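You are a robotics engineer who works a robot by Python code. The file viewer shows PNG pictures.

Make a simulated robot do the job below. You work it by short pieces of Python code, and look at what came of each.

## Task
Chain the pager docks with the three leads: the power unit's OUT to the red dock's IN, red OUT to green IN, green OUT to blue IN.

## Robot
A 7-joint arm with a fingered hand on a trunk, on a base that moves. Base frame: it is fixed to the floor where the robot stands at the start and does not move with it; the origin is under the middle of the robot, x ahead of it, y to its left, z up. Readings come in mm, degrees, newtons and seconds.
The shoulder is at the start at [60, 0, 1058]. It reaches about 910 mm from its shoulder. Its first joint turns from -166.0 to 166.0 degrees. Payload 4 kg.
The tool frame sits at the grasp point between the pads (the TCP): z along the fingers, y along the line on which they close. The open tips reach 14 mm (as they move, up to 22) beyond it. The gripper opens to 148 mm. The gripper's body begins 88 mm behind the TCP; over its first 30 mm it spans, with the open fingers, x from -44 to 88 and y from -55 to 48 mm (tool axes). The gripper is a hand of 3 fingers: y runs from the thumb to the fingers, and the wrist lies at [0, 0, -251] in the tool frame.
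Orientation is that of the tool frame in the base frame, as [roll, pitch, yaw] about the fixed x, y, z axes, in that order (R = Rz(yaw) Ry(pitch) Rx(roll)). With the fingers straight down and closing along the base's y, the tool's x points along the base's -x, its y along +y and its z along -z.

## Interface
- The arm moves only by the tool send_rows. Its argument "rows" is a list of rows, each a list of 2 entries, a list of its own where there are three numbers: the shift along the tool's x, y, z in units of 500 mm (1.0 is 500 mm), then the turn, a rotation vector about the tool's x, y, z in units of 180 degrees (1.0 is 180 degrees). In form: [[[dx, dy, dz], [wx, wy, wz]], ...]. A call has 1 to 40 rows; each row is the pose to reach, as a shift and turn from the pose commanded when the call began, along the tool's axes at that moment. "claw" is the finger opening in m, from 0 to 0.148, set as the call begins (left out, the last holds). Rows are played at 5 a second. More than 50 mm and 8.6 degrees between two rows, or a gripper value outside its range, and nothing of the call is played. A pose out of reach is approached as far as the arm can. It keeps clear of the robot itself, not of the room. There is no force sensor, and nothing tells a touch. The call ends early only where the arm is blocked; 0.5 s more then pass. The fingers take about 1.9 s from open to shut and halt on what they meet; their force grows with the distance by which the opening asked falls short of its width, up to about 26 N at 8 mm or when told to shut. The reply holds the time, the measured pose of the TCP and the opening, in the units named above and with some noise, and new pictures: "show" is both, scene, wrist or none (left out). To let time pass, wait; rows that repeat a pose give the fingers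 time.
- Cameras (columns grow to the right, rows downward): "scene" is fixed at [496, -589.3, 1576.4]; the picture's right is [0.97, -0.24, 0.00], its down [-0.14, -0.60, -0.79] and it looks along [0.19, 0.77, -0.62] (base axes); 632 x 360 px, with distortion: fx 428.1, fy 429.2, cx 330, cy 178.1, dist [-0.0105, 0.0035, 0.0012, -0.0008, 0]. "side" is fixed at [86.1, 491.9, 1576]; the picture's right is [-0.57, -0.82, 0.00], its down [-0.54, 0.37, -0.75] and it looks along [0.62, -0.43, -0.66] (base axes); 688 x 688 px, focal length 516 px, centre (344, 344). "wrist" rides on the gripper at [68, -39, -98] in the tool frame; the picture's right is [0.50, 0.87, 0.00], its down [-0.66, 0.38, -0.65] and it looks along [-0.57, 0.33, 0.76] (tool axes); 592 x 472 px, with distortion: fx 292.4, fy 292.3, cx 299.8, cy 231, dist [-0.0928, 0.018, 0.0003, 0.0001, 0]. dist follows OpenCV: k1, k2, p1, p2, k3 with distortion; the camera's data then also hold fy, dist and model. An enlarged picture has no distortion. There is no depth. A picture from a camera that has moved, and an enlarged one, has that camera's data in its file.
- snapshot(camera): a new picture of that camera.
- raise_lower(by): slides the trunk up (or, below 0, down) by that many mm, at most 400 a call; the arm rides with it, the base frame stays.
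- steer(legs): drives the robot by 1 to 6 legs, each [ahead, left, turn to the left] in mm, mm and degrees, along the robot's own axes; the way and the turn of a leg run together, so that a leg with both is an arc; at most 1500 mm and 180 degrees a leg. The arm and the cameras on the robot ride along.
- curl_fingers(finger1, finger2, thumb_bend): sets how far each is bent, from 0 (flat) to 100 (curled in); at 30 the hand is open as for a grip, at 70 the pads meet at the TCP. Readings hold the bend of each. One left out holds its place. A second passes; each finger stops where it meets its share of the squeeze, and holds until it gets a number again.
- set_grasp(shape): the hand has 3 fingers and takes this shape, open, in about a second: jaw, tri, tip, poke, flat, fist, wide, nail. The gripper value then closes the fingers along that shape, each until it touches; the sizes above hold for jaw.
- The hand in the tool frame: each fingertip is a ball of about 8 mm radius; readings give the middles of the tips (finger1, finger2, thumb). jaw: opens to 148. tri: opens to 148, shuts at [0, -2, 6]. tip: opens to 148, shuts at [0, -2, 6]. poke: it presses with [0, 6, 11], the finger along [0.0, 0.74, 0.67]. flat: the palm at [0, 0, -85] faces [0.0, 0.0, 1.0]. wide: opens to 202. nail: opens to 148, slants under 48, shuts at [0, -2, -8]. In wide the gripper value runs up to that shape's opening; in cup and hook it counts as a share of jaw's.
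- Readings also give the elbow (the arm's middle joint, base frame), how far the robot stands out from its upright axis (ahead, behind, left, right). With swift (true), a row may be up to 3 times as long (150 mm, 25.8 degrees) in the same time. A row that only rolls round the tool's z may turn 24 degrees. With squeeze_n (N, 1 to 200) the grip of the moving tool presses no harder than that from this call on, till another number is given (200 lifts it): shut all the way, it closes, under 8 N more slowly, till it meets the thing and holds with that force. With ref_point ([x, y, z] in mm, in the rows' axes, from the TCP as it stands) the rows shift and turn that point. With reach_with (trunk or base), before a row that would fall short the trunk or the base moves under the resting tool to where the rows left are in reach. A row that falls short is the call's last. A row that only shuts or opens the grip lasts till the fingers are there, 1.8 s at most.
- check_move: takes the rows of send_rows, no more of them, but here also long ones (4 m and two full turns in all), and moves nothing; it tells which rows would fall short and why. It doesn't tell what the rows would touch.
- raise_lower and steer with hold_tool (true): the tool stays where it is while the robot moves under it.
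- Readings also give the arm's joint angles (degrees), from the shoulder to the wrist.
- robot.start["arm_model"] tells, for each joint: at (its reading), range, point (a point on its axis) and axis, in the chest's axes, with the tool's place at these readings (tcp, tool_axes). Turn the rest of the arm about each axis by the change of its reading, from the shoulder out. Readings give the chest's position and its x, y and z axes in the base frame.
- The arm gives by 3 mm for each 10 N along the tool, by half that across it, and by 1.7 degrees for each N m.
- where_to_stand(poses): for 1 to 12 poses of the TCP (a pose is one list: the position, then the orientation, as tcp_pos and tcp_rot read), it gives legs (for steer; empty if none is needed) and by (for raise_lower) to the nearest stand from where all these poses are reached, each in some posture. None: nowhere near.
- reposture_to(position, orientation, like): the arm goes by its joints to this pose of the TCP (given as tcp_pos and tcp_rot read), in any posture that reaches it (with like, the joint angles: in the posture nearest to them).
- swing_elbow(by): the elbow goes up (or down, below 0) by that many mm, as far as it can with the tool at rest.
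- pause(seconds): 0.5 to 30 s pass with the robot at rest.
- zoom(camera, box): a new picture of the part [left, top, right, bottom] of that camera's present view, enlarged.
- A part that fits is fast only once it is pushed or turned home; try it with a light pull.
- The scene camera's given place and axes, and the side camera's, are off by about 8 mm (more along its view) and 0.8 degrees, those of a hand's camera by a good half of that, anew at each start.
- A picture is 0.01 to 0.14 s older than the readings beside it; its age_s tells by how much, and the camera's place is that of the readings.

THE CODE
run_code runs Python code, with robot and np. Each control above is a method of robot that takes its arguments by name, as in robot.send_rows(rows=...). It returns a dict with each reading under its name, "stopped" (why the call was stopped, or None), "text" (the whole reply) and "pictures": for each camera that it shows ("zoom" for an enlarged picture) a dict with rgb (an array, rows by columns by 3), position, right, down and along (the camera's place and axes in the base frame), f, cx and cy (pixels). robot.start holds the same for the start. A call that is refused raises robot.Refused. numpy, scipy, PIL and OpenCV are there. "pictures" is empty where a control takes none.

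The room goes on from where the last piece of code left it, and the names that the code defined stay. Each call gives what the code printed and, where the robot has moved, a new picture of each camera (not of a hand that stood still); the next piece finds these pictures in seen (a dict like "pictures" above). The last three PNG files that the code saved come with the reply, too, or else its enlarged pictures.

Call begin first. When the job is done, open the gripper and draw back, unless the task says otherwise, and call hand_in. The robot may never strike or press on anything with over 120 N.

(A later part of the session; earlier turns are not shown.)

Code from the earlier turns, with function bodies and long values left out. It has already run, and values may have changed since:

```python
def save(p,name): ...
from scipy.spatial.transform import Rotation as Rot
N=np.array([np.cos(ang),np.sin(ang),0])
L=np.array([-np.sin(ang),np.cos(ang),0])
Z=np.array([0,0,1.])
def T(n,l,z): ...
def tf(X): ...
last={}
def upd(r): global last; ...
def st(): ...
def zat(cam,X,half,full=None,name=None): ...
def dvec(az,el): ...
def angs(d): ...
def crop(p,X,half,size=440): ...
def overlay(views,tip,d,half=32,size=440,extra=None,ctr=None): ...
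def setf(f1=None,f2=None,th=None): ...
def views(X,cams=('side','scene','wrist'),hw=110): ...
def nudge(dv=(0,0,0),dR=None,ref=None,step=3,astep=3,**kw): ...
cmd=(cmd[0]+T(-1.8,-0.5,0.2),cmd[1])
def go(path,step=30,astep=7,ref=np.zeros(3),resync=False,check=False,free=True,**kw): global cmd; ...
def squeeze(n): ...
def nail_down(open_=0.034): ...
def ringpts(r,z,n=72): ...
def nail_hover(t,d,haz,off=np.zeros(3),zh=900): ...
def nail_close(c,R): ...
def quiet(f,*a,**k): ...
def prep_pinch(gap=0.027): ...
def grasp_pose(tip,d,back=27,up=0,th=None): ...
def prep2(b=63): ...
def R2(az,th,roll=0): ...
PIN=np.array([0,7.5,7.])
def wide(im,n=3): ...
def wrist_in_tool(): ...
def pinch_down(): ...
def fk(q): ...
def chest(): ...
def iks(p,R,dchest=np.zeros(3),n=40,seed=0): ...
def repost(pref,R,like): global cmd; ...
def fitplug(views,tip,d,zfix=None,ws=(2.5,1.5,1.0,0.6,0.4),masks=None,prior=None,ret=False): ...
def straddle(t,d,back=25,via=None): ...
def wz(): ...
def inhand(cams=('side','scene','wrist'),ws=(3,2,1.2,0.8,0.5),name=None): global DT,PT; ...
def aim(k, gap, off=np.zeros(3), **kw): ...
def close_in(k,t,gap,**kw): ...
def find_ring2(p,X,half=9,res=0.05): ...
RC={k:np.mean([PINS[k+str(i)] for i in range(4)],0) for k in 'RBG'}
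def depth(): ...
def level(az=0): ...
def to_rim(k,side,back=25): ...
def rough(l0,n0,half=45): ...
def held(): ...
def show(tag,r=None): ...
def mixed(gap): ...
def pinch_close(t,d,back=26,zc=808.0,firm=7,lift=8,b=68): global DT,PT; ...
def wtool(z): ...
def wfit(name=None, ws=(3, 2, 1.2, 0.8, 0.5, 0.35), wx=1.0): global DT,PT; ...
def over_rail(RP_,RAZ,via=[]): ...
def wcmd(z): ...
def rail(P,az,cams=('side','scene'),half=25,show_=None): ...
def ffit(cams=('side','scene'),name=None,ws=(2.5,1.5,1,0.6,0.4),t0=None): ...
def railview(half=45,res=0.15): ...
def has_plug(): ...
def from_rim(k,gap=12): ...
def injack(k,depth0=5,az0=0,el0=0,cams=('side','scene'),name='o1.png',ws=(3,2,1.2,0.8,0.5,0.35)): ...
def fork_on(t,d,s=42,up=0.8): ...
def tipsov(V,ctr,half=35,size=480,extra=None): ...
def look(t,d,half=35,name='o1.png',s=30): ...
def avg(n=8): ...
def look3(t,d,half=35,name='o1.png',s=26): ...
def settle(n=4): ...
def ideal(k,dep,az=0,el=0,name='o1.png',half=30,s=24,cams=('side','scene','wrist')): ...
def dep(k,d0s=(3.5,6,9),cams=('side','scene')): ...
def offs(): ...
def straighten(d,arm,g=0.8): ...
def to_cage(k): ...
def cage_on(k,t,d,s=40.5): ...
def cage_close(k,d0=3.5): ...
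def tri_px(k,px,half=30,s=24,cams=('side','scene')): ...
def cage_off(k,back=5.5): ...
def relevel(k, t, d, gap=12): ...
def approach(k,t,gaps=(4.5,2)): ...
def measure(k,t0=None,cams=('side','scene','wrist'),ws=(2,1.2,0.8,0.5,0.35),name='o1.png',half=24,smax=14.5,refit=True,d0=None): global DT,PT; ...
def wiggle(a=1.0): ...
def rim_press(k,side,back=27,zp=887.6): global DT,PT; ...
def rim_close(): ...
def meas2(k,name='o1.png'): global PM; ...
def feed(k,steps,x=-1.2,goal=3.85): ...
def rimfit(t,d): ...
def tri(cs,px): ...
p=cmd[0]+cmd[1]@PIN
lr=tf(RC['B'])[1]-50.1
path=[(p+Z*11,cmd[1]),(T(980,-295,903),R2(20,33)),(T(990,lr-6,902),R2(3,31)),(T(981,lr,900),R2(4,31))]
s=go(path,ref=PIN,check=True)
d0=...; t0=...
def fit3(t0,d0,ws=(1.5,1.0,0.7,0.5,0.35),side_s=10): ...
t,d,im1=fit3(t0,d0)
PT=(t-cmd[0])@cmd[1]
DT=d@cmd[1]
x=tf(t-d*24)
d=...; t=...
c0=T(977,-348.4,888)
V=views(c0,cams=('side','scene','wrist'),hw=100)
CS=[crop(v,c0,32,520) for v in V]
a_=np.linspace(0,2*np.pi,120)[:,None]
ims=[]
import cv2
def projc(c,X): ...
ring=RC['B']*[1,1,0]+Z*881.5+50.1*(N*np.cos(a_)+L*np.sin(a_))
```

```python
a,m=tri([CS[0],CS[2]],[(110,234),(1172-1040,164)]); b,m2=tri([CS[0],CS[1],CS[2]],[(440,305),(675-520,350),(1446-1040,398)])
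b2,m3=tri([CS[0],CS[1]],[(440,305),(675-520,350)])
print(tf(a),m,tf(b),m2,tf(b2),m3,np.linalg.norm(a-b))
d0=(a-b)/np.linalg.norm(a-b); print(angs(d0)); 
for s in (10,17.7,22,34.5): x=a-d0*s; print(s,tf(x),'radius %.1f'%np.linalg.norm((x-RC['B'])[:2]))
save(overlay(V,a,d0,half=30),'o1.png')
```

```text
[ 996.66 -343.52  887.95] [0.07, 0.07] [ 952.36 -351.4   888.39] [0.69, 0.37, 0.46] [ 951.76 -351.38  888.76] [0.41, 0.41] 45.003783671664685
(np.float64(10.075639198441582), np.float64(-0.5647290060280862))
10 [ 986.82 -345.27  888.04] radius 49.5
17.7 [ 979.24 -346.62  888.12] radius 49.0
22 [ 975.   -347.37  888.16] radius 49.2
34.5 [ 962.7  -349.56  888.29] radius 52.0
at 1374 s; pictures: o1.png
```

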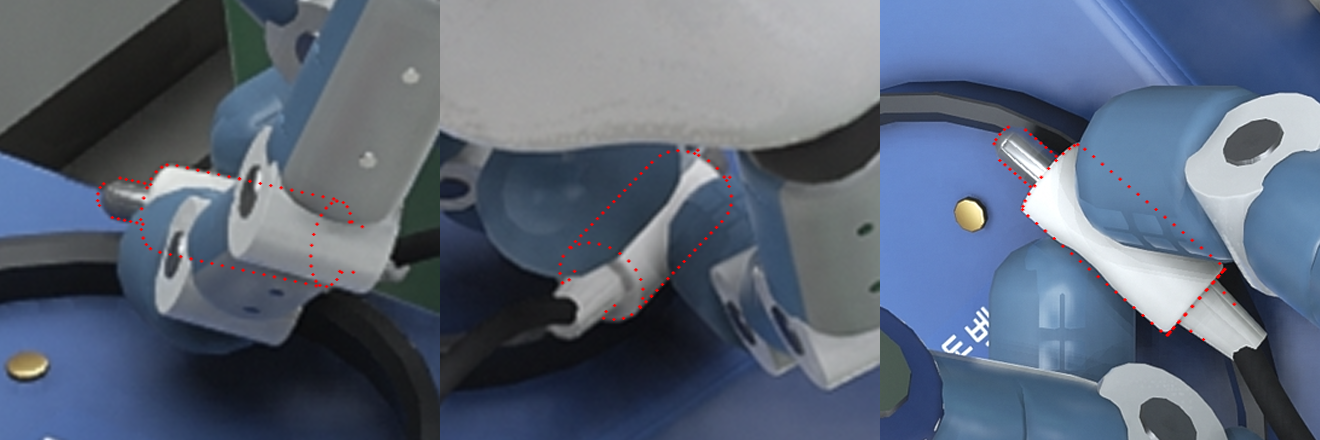

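```python
p=cmd[0]+cmd[1]@PIN; print(tf(p))
q=tf(p); pg=T(q[0],q[1]-0.5,890.3)
go([(pg,R2(4,42))],ref=PIN,step=1.5,astep=1.5,free=False); upd(robot.pause(seconds=0.5)); st(); print(last['bend'],last['fingertips'])
nudge(Z*(888.4-890.3),step=1,free=False)
setf(66.2,66.2); st()
print([tf(cmd[0]+cmd[1]@np.array(x)) for x in last['fingertips'][:2]])
def look(c0,half=32):
    global V,CS
    V=views(c0,cams=('side','scene','wrist'),hw=100); CS=[crop(v,c0,half,520) for v in V]
    return np.hstack([c['rgb'] for c in CS])
save(look(T(977,-348.4,888)),'o1.png')
```

```text
[ 977.86 -348.58  891.5 ]
tcp(n,l,z) [ 978.21 -349.27  901.2 ] err [-0.54 -0.25  0.68] [0.18 0.31 0.2 ] q [41.7, 70.9, 60.4, 60.8, 116.1, -34.1, 8.9] trunk [-493.0, 97.0]
[69.0, 66.0, 100.0] [[10.1, 5.5, 5.2], [-11.9, 7.9, 6.9], [-0.3, 28.3, -42.4]]
bend [66.0, 65.0, 100.0] tips [[13.7, 6.8, 5.1], [-14.0, 8.6, 6.1], [-0.3, 28.3, -42.4]]
tcp(n,l,z) [ 979.1  -349.23  900.4 ] err [ 0.35 -0.21  1.78] [-0.09 -0.11  0.2 ] q [41.6, 71.0, 60.0, 61.1, 115.5, -33.3, 9.3] trunk [-493.0, 97.0]
[array([ 978.07, -362.8 ,  890.28]), array([ 975.47, -335.21,  888.33])]
at 1379 s; pictures: scene, wrist, side, o1.png
```

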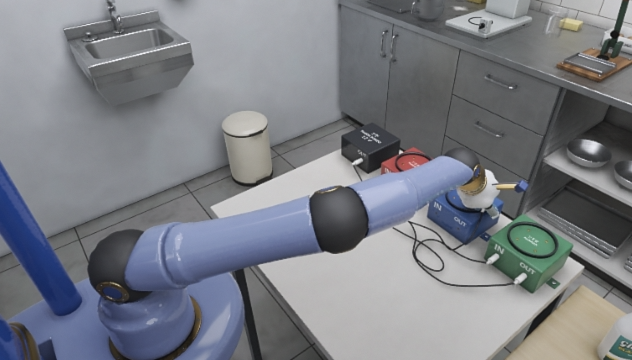

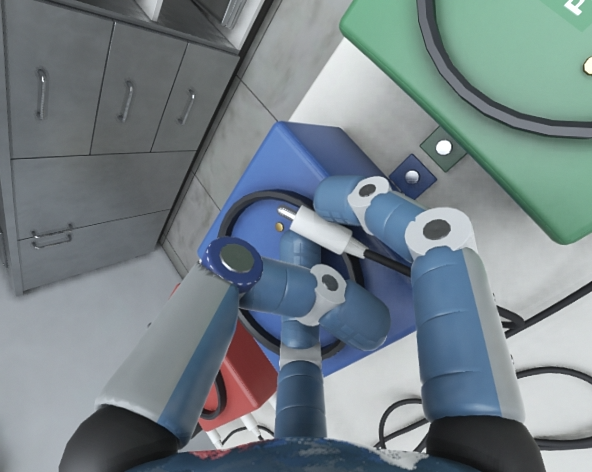

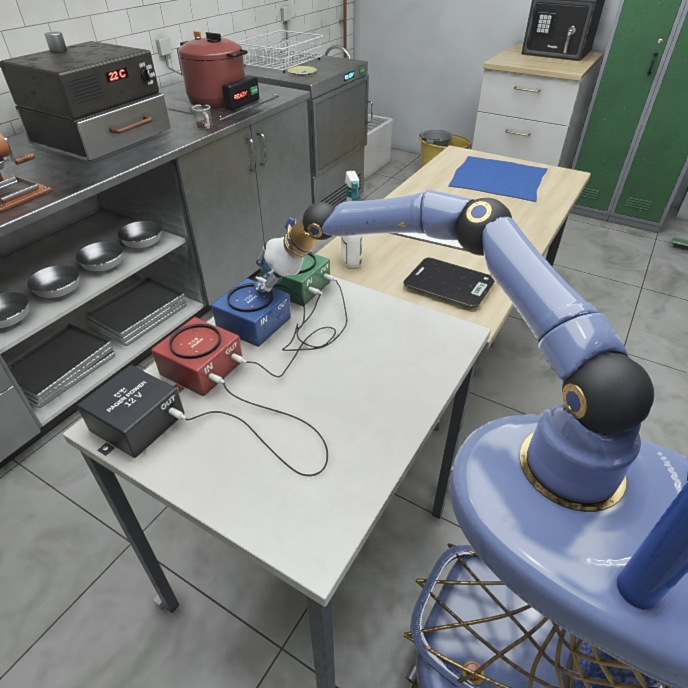

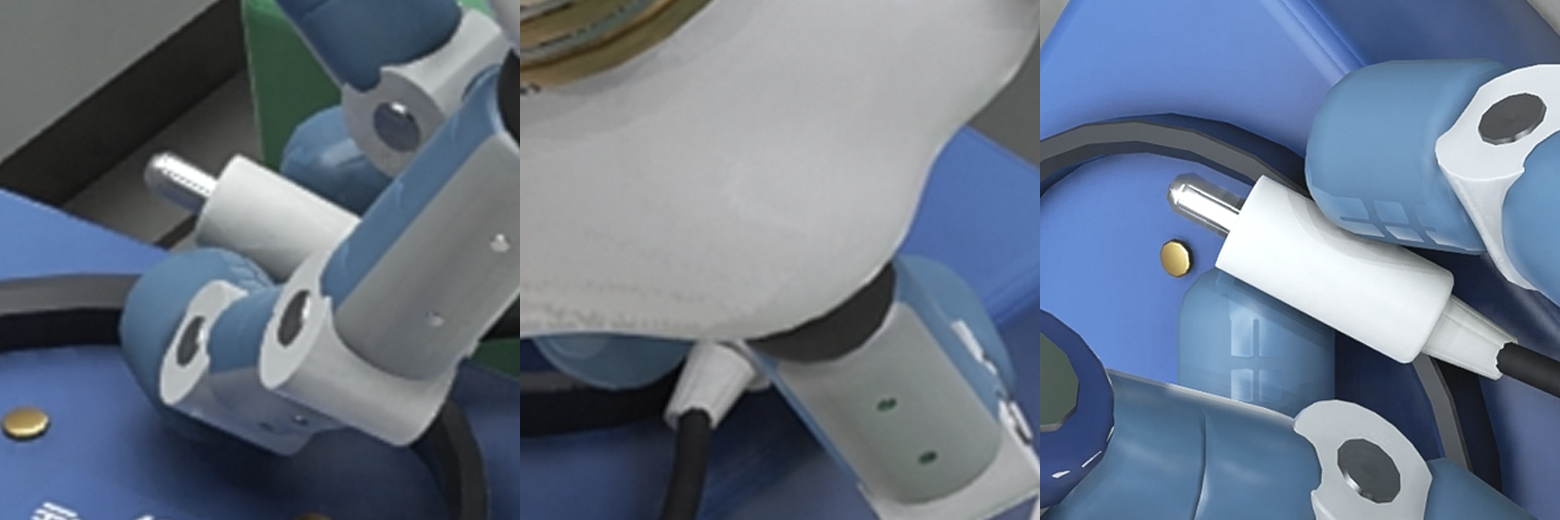

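```python
a,m=tri([CS[0],CS[2]],[(149,163),(1172-1040,188)]); b,m2=tri([CS[1],CS[2]],[(690-520,415),(1503-1040,360)])
print(tf(a),m,tf(b),m2,np.linalg.norm(a-b))
d0=(a-b)/np.linalg.norm(a-b); print(angs(d0))
for s in (10,17.7,22,34.5): x=a-d0*s; print(s,tf(x),'radius %.1f'%np.linalg.norm((x-RC['B'])[:2]))
im=overlay(V,a,d0,half=30); save(im,'o1.png')
c0=T(860,-330,830)
save(np.hstack([crop(zat(cam,c0,260),c0,130,700)['rgb'] for cam in ('side','scene')]),'o2.png')
```

```text
[ 992.05 -347.27  897.82] [0.08, 0.08] [ 952.36 -356.1   880.67] [0.85, 0.85] 44.12680690994086
(np.float64(12.545139968556475), np.float64(22.87131942849792))
10 [ 983.06 -349.27  893.93] radius 52.3
17.7 [ 976.13 -350.81  890.94] radius 52.7
22 [ 972.26 -351.67  889.27] radius 53.4
34.5 [ 961.02 -354.18  884.41] radius 56.8
at 1379 s; pictures: o1.png, o2.png
```

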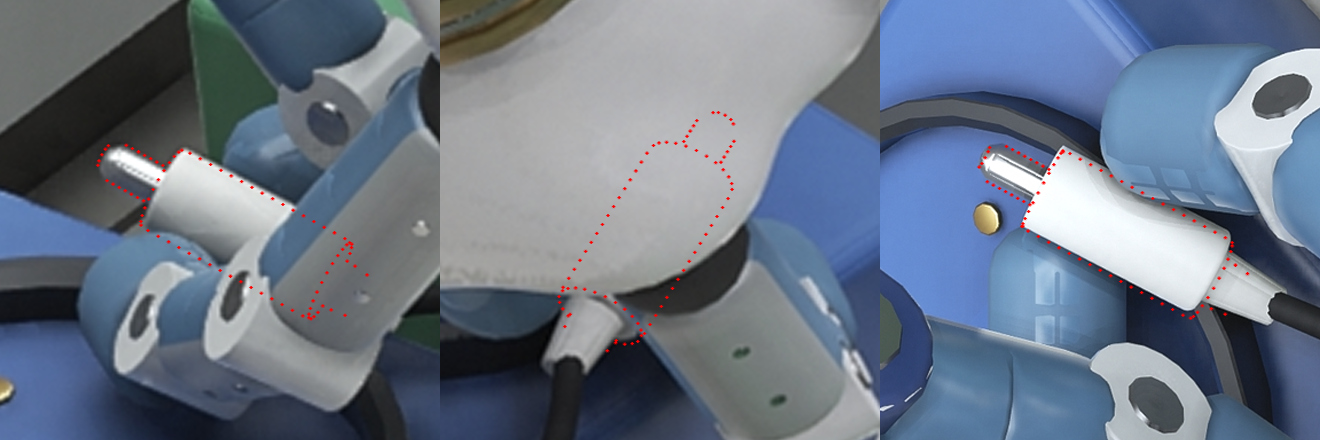

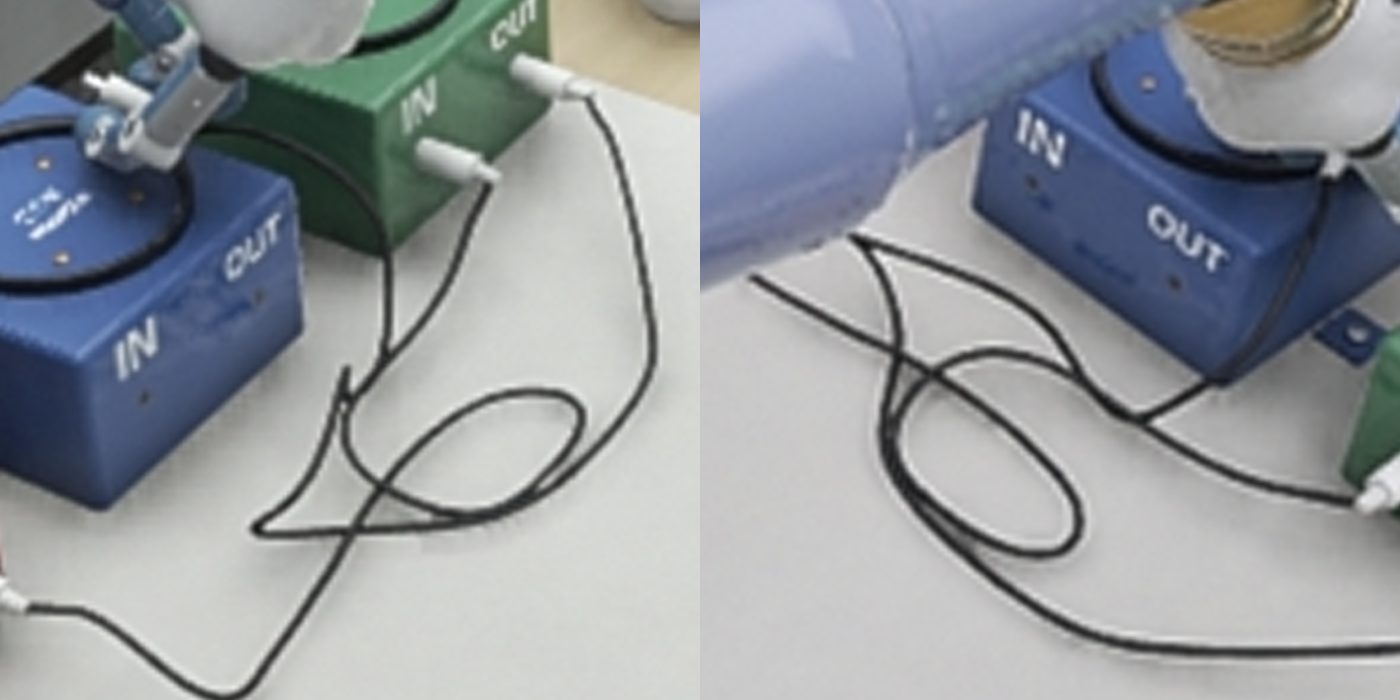

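```python
t,d=a.copy(),d0.copy()
nudge(-d*4+Z*0.7,step=1.0,free=False); upd(robot.pause(seconds=0.5)); st(); print(last['bend'],last['fingertips'])
print([tf(cmd[0]+cmd[1]@np.array(x)) for x in last['fingertips'][:2]])
im=look(T(977,-348.4,888))
save(im,'o1.png'); save(overlay(V,t,d,half=30),'o2.png')
```

```text
tcp(n,l,z) [ 975.48 -348.27  898.2 ] err [0.32 1.55 0.43] [-0.09 -0.11  0.2 ] q [42.3, 70.5, 59.6, 62.5, 115.2, -32.6, 10.2] trunk [-493.0, 97.0]
[66.0, 65.0, 100.0] [[13.7, 6.7, 6.5], [-14.0, 8.6, 6.1], [-0.8, 27.8, -39.1]]
[array([ 975.48, -363.53,  888.45]), array([ 971.87, -336.02,  887.48])]
at 1381 s; pictures: scene, wrist, side, o1.png, o2.png
```

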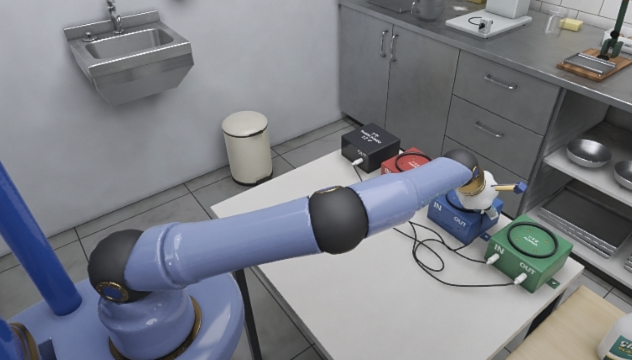

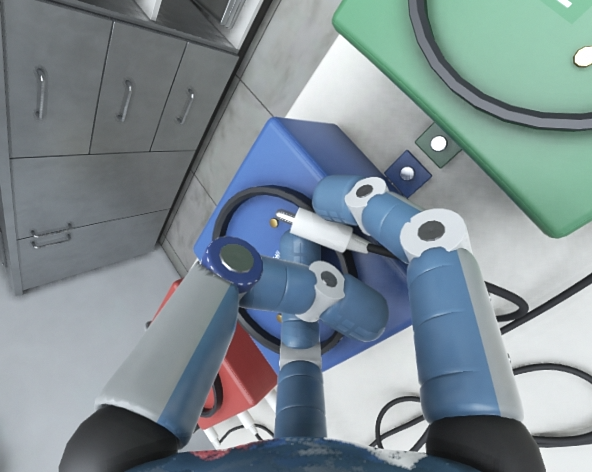

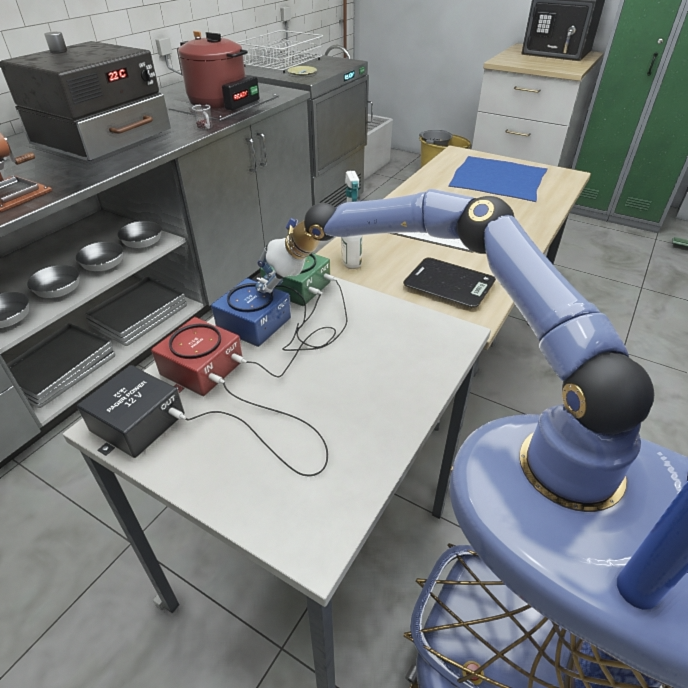

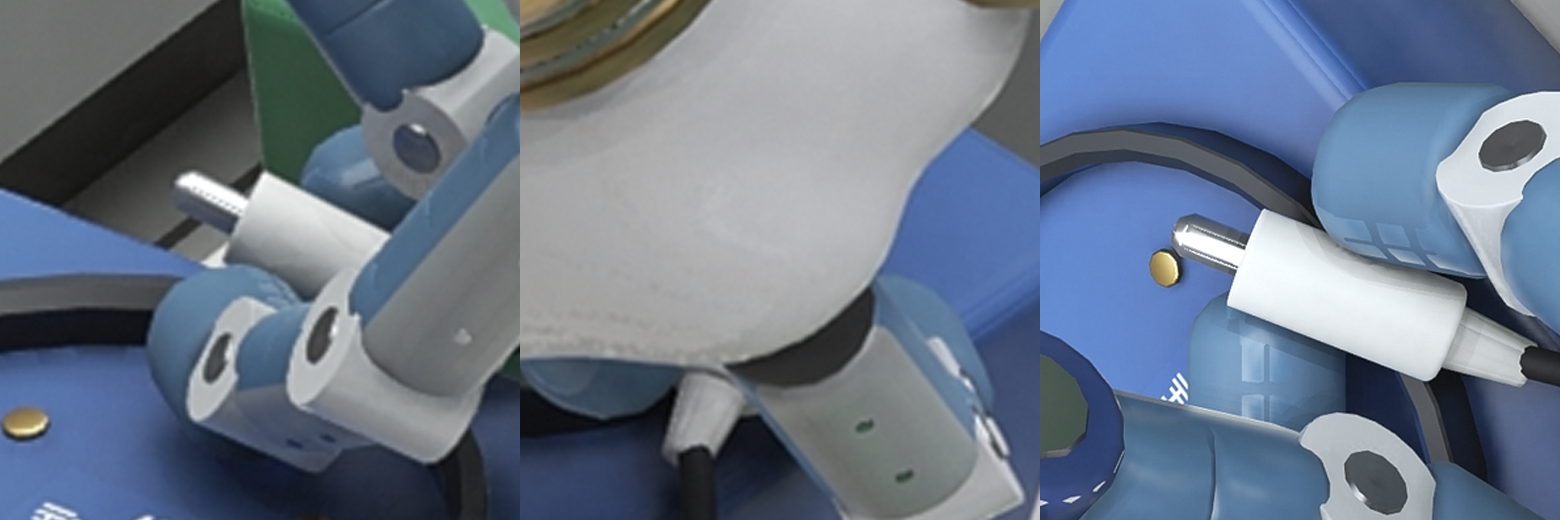

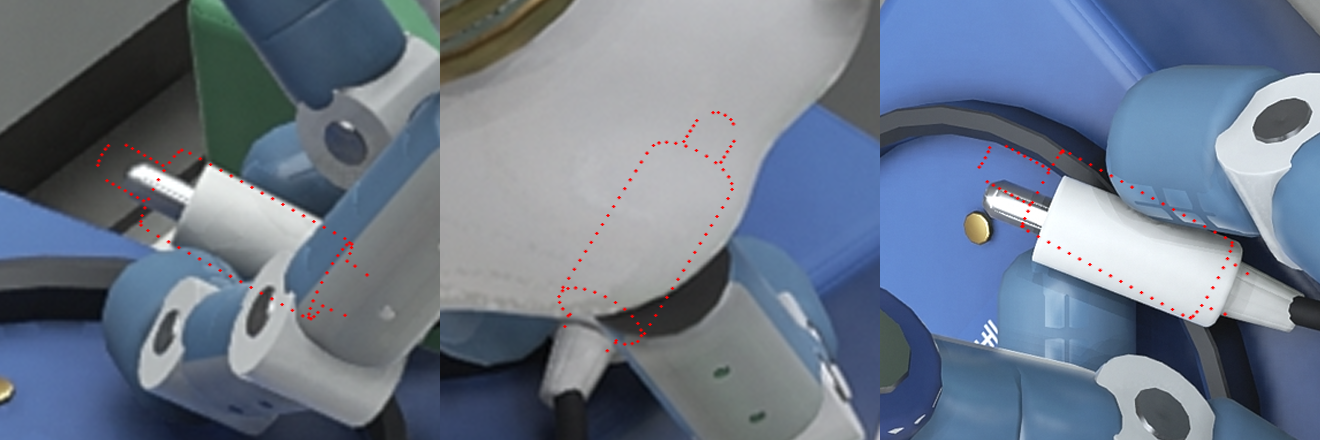

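```python
a,m=tri([CS[0],CS[2]],[(175,181),(1175-1040,232)]); b,m2=tri([CS[1],CS[2]],[(695-520,452),(1527-1040,366)])
print(tf(a),m,tf(b),m2,np.linalg.norm(a-b))
d0=(a-b)/np.linalg.norm(a-b); print(angs(d0))
for s in (10,17.7,22,34.5): x=a-d0*s; print(s,tf(x),'radius %.1f'%np.linalg.norm((x-RC['B'])[:2]))
PT=(a-cmd[0])@cmd[1]; DT=d0@cmd[1]; depth()
save(overlay(V,a,d0,half=30),'o1.png')
```

```text
[ 986.85 -344.87  898.87] [0.92, 0.92] [ 949.96 -358.28  878.79] [0.28, 0.28] 44.086829241242725
(np.float64(19.97999835174464), np.float64(27.093134705960452))
10 [ 978.48 -347.91  894.31] radius 50.1
17.7 [ 972.04 -350.26  890.8 ] radius 52.0
22 [ 968.44 -351.57  888.85] radius 53.3
34.5 [ 957.98 -355.37  883.15] radius 58.6
pinch 17.5 mm behind the tip, -3.2 mm above the axis; tips apart 27.7
at 1381 s; pictures: o1.png
```

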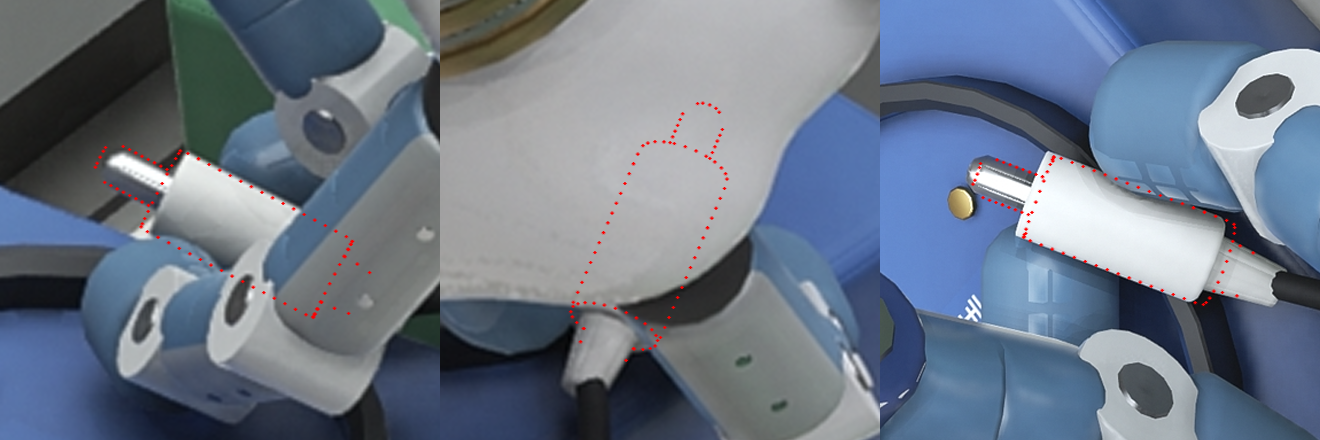

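```python
t,d=a.copy(),d0.copy()
nudge(Z*2.4-N*0.9,dR=Rot.from_rotvec(Z*np.radians(4)).as_matrix(),step=1.0,astep=1.5,free=False); upd(robot.pause(seconds=0.5))
setf(67.2,67.2); setf(68,68); st()
print([tf(cmd[0]+cmd[1]@np.array(x)) for x in last['fingertips'][:2]])
im=look(T(975,-350,889)); save(im,'o1.png')
```

```text
bend [67.0, 66.0, 100.0] tips [[11.8, 6.7, 5.8], [-13.4, 7.5, 6.9], [-0.2, 28.2, -38.6]]
bend [66.0, 66.0, 100.0] tips [[12.2, 6.7, 8.2], [-11.4, 6.5, 7.2], [-0.1, 27.7, -40.3]]
tcp(n,l,z) [ 974.57 -350.06  901.4 ] err [ 0.33 -0.3   1.23] [-0.28 -0.14 -0.2 ] q [43.6, 72.3, 63.2, 61.1, 117.1, -34.6, 2.6] trunk [-493.0, 97.0]
[array([ 976.45, -361.77,  889.59]), array([ 972.65, -338.47,  890.47])]
at 1384 s; pictures: scene, wrist, side, o1.png
```

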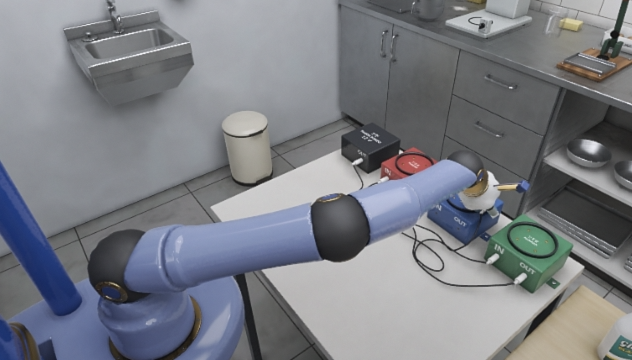

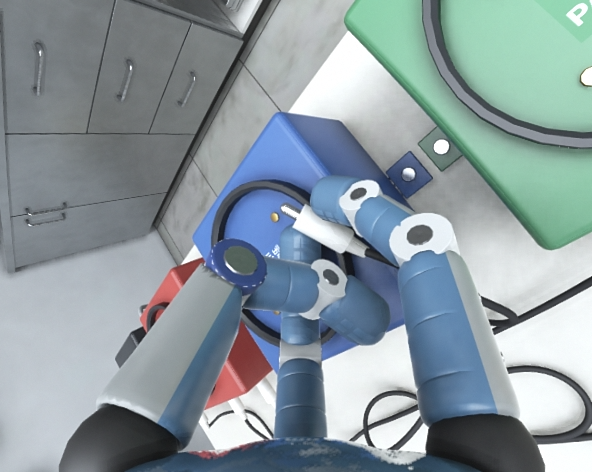

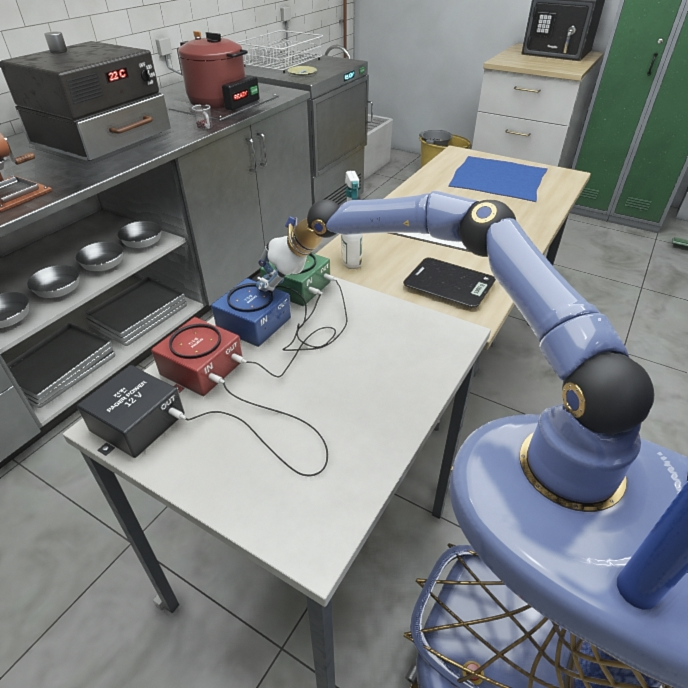

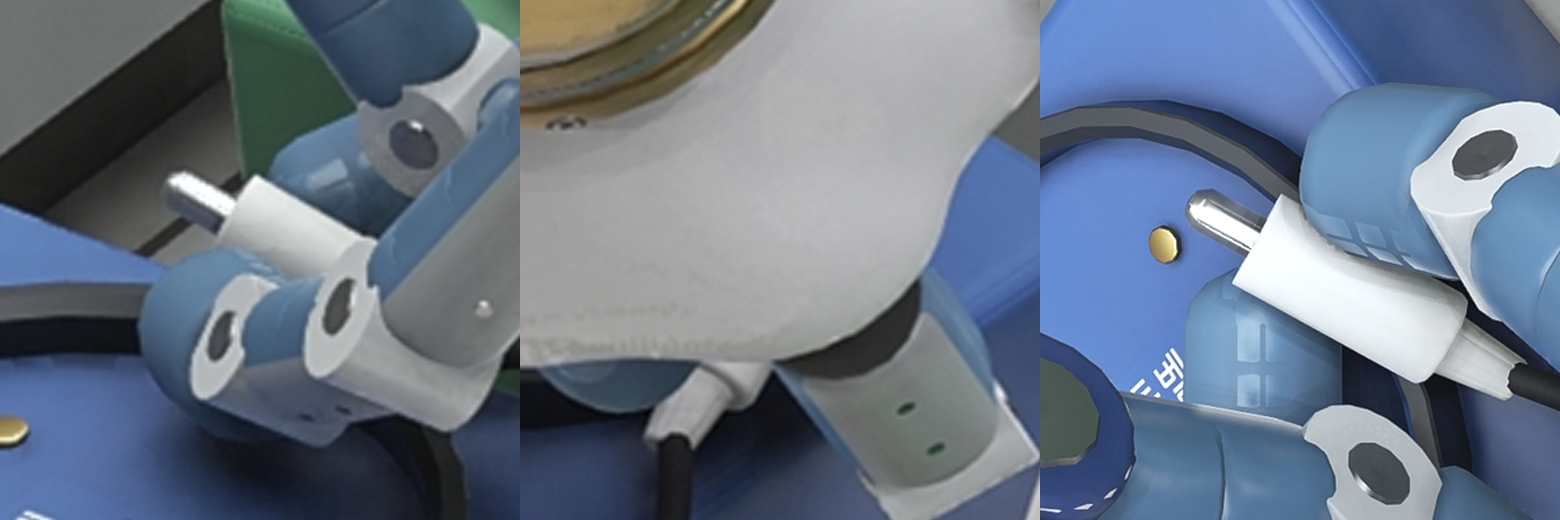

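```python
a,m=tri([CS[0],CS[2]],[(166,181),(1190-1040,201)]); b,m2=tri([CS[1],CS[2]],[(668-520,438),(1516-1040,380)])
print(tf(a),m,tf(b),m2,np.linalg.norm(a-b))
d0=(a-b)/np.linalg.norm(a-b); print(angs(d0))
PT=(a-cmd[0])@cmd[1]; DT=d0@cmd[1]; depth()
nudge(Z*8,step=2,free=False); nudge(Z*14+L*10,step=3); upd(robot.pause(seconds=0.5)); st(); print(last['bend'],last['fingertips'])
t0=cmd[0]+cmd[1]@PT; d0=cmd[1]@DT
im=look(t0-d0*20); save(im,'o1.png'); save(overlay(V,t0,d0,half=30),'o2.png')
```

```text
[ 987.29 -348.19  897.64] [0.3, 0.3] [ 948.05 -357.12  878.6 ] [1.0, 1.0] 44.51809997973814
(np.float64(12.82046292651904), np.float64(25.316421758591783))
pinch 14.9 mm behind the tip, -1.3 mm above the axis; tips apart 23.6
tcp(n,l,z) [ 975.18 -339.6   922.9 ] err [0.69 0.09 0.53] [-0.06 -0.08 -0.14] q [43.2, 70.1, 63.7, 61.9, 117.5, -36.0, 4.1] trunk [-493.0, 97.0]
[66.0, 66.0, 100.0] [[12.2, 6.7, 8.2], [-11.4, 6.5, 7.2], [-0.1, 27.7, -40.3]]
at 1388 s; pictures: scene, wrist, side, o1.png, o2.png
```

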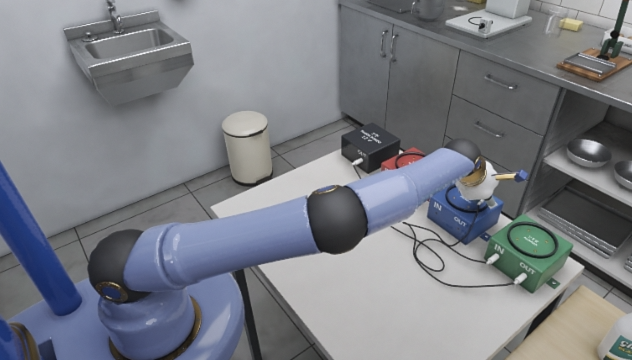

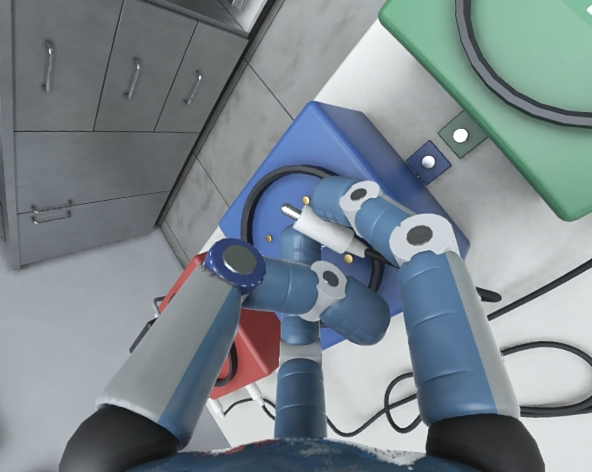

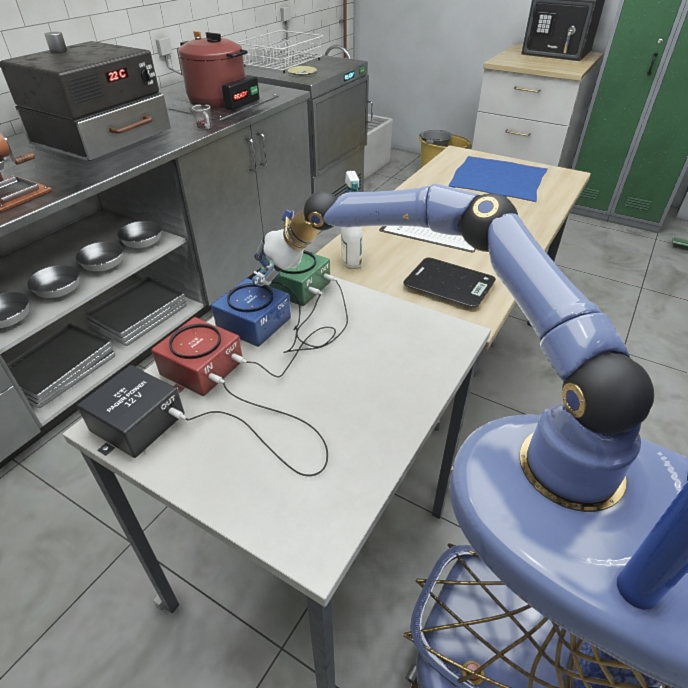

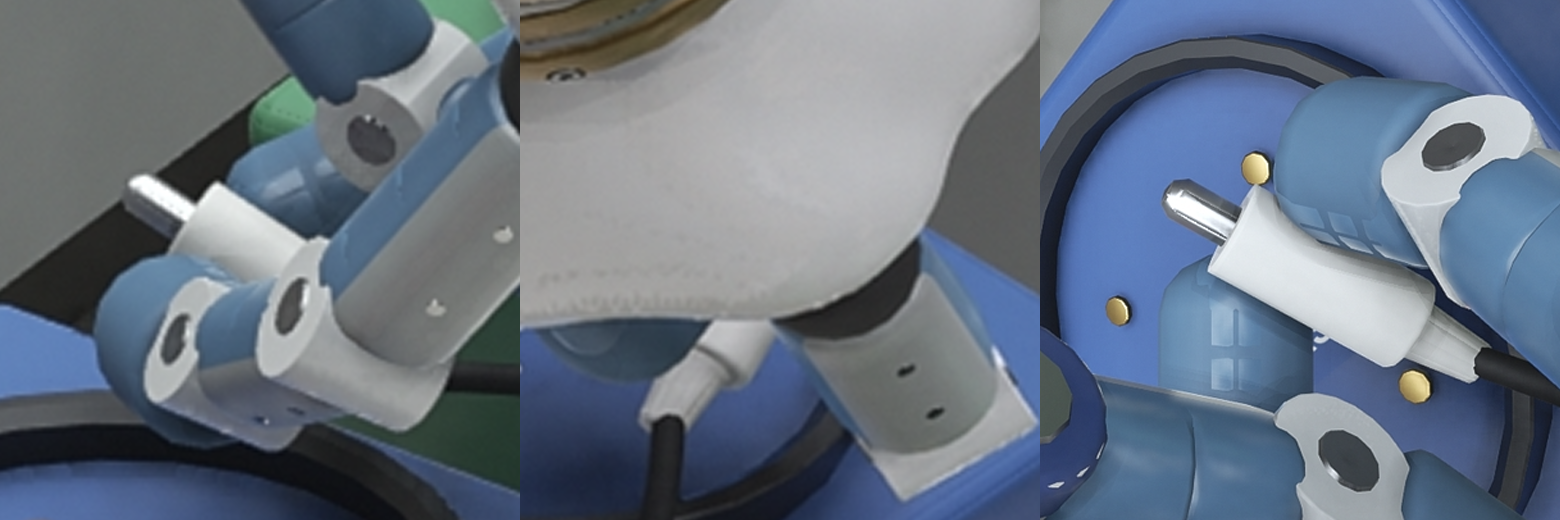

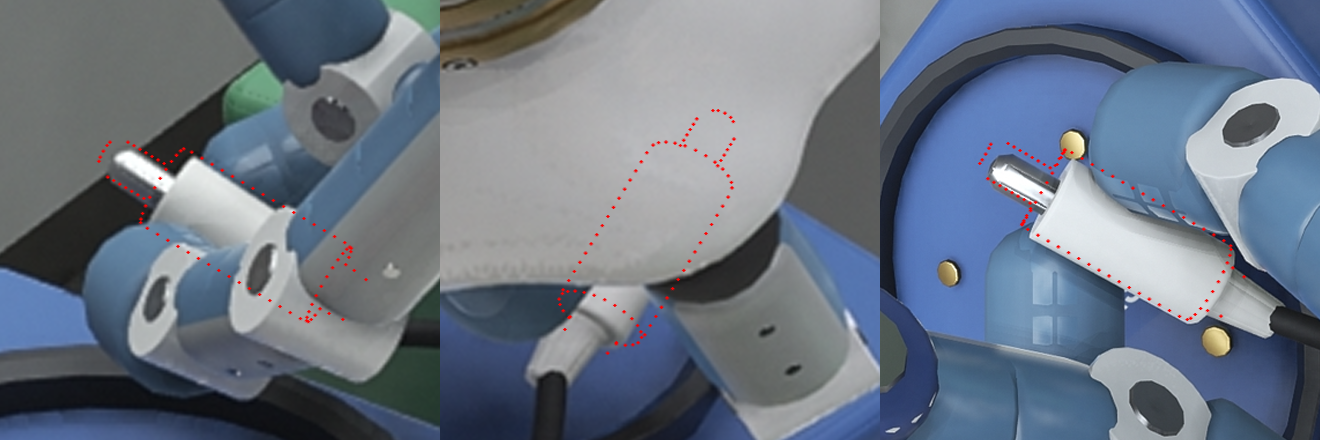

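```python
path=[(T(940,-325,915),R2(6,38)),(T(870,-305,912),R2(4,34)),(T(800,-280,875),R2(0,30)),(T(700,-262,835),R2(-3,27)),(T(680,-258,822),R2(-4,27))]
s=go(path,ref=PIN,check=True); print(s)
if 'every row' in s:
    go(path,ref=PIN,step=8,astep=2.5); upd(robot.pause(seconds=0.5)); st(); print(last['bend'],last['fingertips'])
    t0=cmd[0]+cmd[1]@PT; d0=cmd[1]@DT; print(tf(t0),angs(d0))
    im=look(t0-d0*20); save(im,'o1.png')
    c0=T(780,-300,810)
    save(np.hstack([crop(zat(cam,c0,380),c0,190,700)['rgb'] for cam in ('side','scene')]),'o2.png')
```

```text
every row is in reach
fingertips at the last pose, as now bent (base frame): [[731.0, 30.0, 822.0], [722.0, 52.0, 823.0], [689.0, 27.0, 855.0]]
tcp(n,l,z) [ 683.47 -258.44  833.4 ] err [ 0.04 -0.09  1.32] [-0.   -0.    0.24] q [44.8, 34.2, 40.0, 130.0, 71.5, -16.6, 93.5] trunk [-493.0, 97.0]
[66.0, 66.0, 100.0] [[12.2, 6.7, 8.2], [-11.4, 6.5, 7.2], [-0.1, 27.7, -40.3]]
[ 695.42 -259.44  826.24] (np.float64(0.48897307160940984), np.float64(10.364619392549159))
Traceback (most recent call last):
  File "code258", line 8, in <module>
    save(np.hstack([crop(zat(cam,c0,380),c0,190,700)['rgb'] for cam in ('side','scene')]),'o2.png')
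                         ~~~^^^^^^^^^^^^
  File "code9", line 22, in zat
    return zoom(cam,[u-hw,v-hh,u+hw,v+hh],name)
  File "code2", line 28, in zoom
    z=robot.zoom(camera=cam,box=[int(b) for b in box])['pictures']['zoom']
      ~~~~~~~~~~^^^^^^^^^^^^^^^^^^^^^^^^^^^^^^^^^^^^^^
Refused: -72 is not a number from 0 to 688
at 1398 s; pictures: scene, wrist, side, o1.png
```

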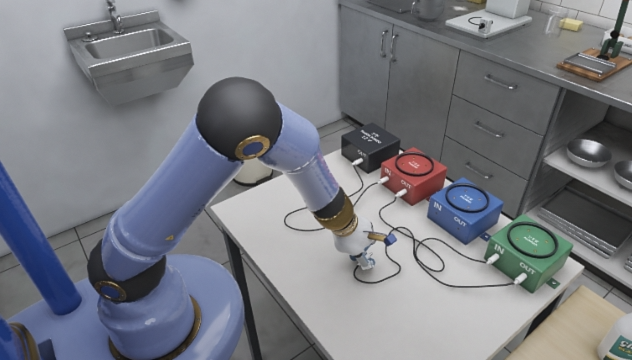

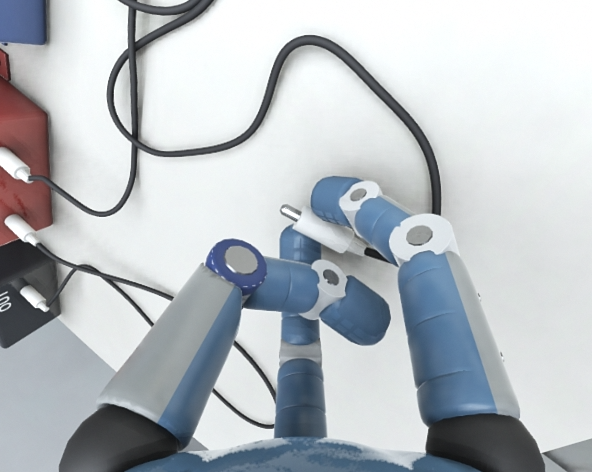

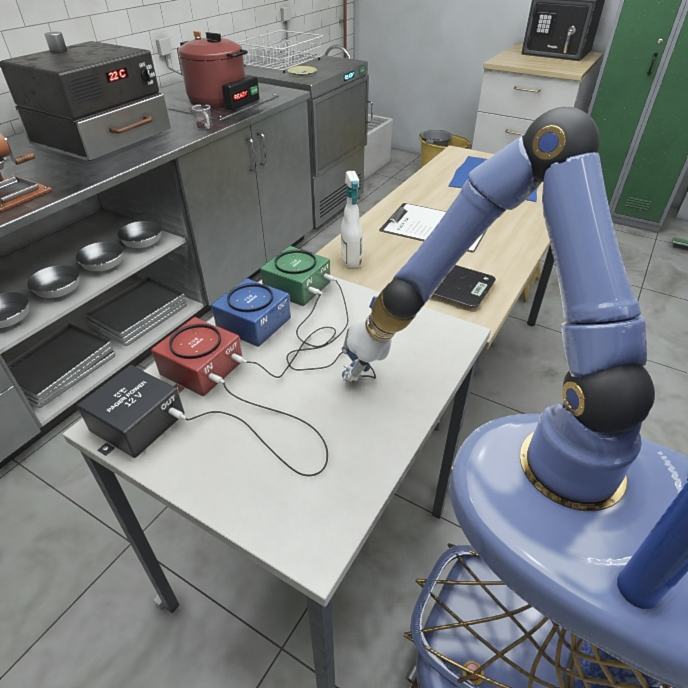

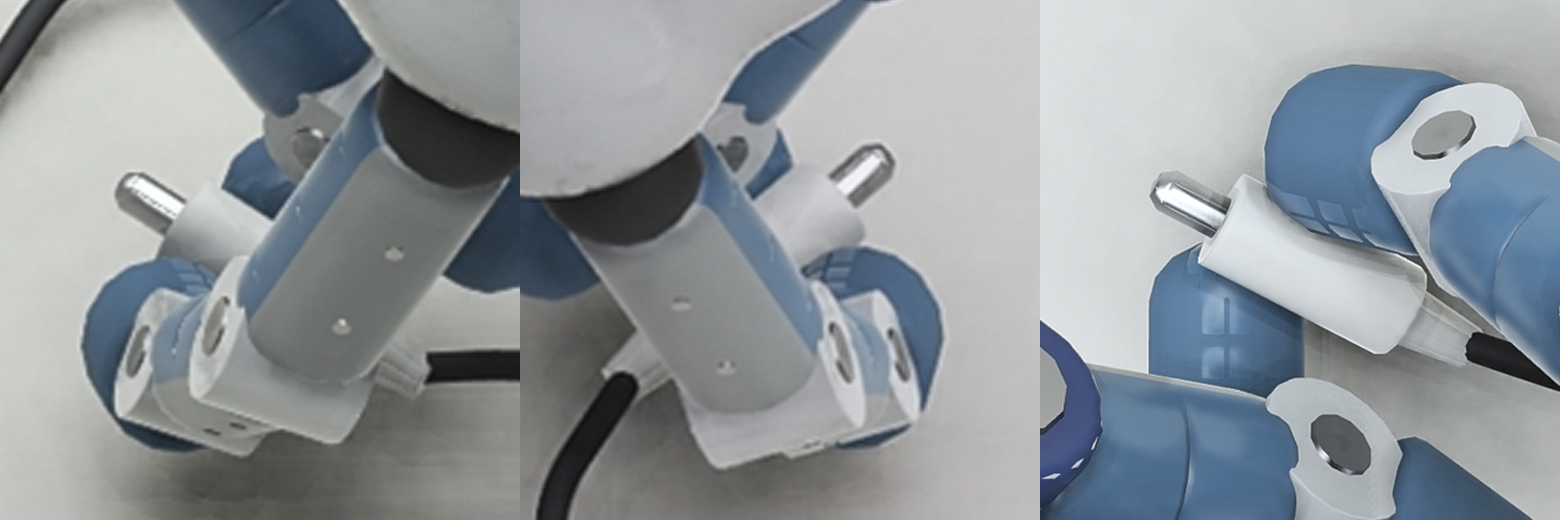

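```python
a,m=tri([CS[0],CS[1]],[(120,182),(886-520,150)]); b,m2=tri([CS[0],CS[1]],[(427,372),(618-520,378)])
print(tf(a),m,tf(b),m2,np.linalg.norm(a-b))
d0=(a-b)/np.linalg.norm(a-b); print(angs(d0))
PT=(a-cmd[0])@cmd[1]; DT=d0@cmd[1]; depth()
print([tf(cmd[0]+cmd[1]@np.array(x)) for x in last['fingertips'][:2]])
save(overlay(V,a,d0,half=30),'o1.png')
```

```text
[ 694.61 -257.69  828.19] [0.1, 0.1] [ 651.14 -258.12  816.98] [0.0, 0.0] 44.888780342063896
(np.float64(0.568800191696299), np.float64(14.454455591770623))
pinch 14.6 mm behind the tip, -2.4 mm above the axis; tips apart 23.6
[array([ 680.36, -270.37,  821.73]), array([ 681.7 , -246.8 ,  822.72])]
at 1398 s; pictures: o1.png
```

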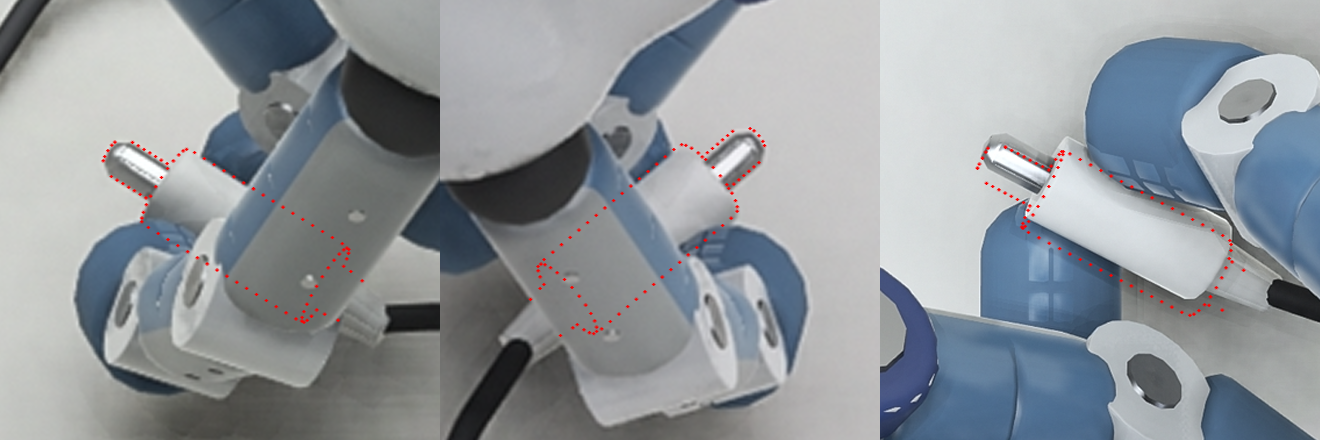

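```python
go([(T(690,-256,812),R2(2,24)),(T(690,-256,807.5),R2(2,24))],ref=PIN,step=2.5,astep=2,free=False); upd(robot.pause(seconds=0.5)); st()
setf(66.5,66.5); setf(64,64); upd(robot.pause(seconds=1.0))
nudge(Z*12,step=3,free=False); go([(T(675,-256,900),R2(2,42))],ref=PIN,step=12,astep=3); st()
quiet(setf,50,50); quiet(settle); quiet(setf,63,63); settle(); squeeze(5)
im=look(T(685,-256,805),half=45); save(im,'o1.png')
```

```text
tcp(n,l,z) [ 692.21 -255.54  818.2 ] err [-1.79  0.32  1.25] [-0.2  -0.11 -0.1 ] q [38.8, 35.5, 32.8, 125.8, 85.8, -11.5, 74.3] trunk [-493.0, 97.0]
bend [67.0, 66.0, 100.0] tips [[12.4, 7.5, 6.5], [-15.0, 7.1, 5.4], [0.0, 26.8, -42.1]]
bend [66.0, 64.0, 98.0] tips [[15.2, 9.1, 3.4], [-18.2, 8.7, 3.6], [-0.2, 26.6, -42.8]]
tcp(n,l,z) [ 677.   -257.74  909.7 ] err [ 0.83 -1.33 -0.39] [-0.07 -0.07  0.14] q [74.8, 32.0, 68.2, 141.0, 41.2, -21.3, 111.7] trunk [-493.0, 97.0]
bend [63.0, 63.0, 100.0] [[18.4, 11.2, 6.4], [-19.0, 10.9, 6.5], [0.4, 29.6, -39.2]]
at 1414 s; pictures: scene, wrist, side, o1.png
```

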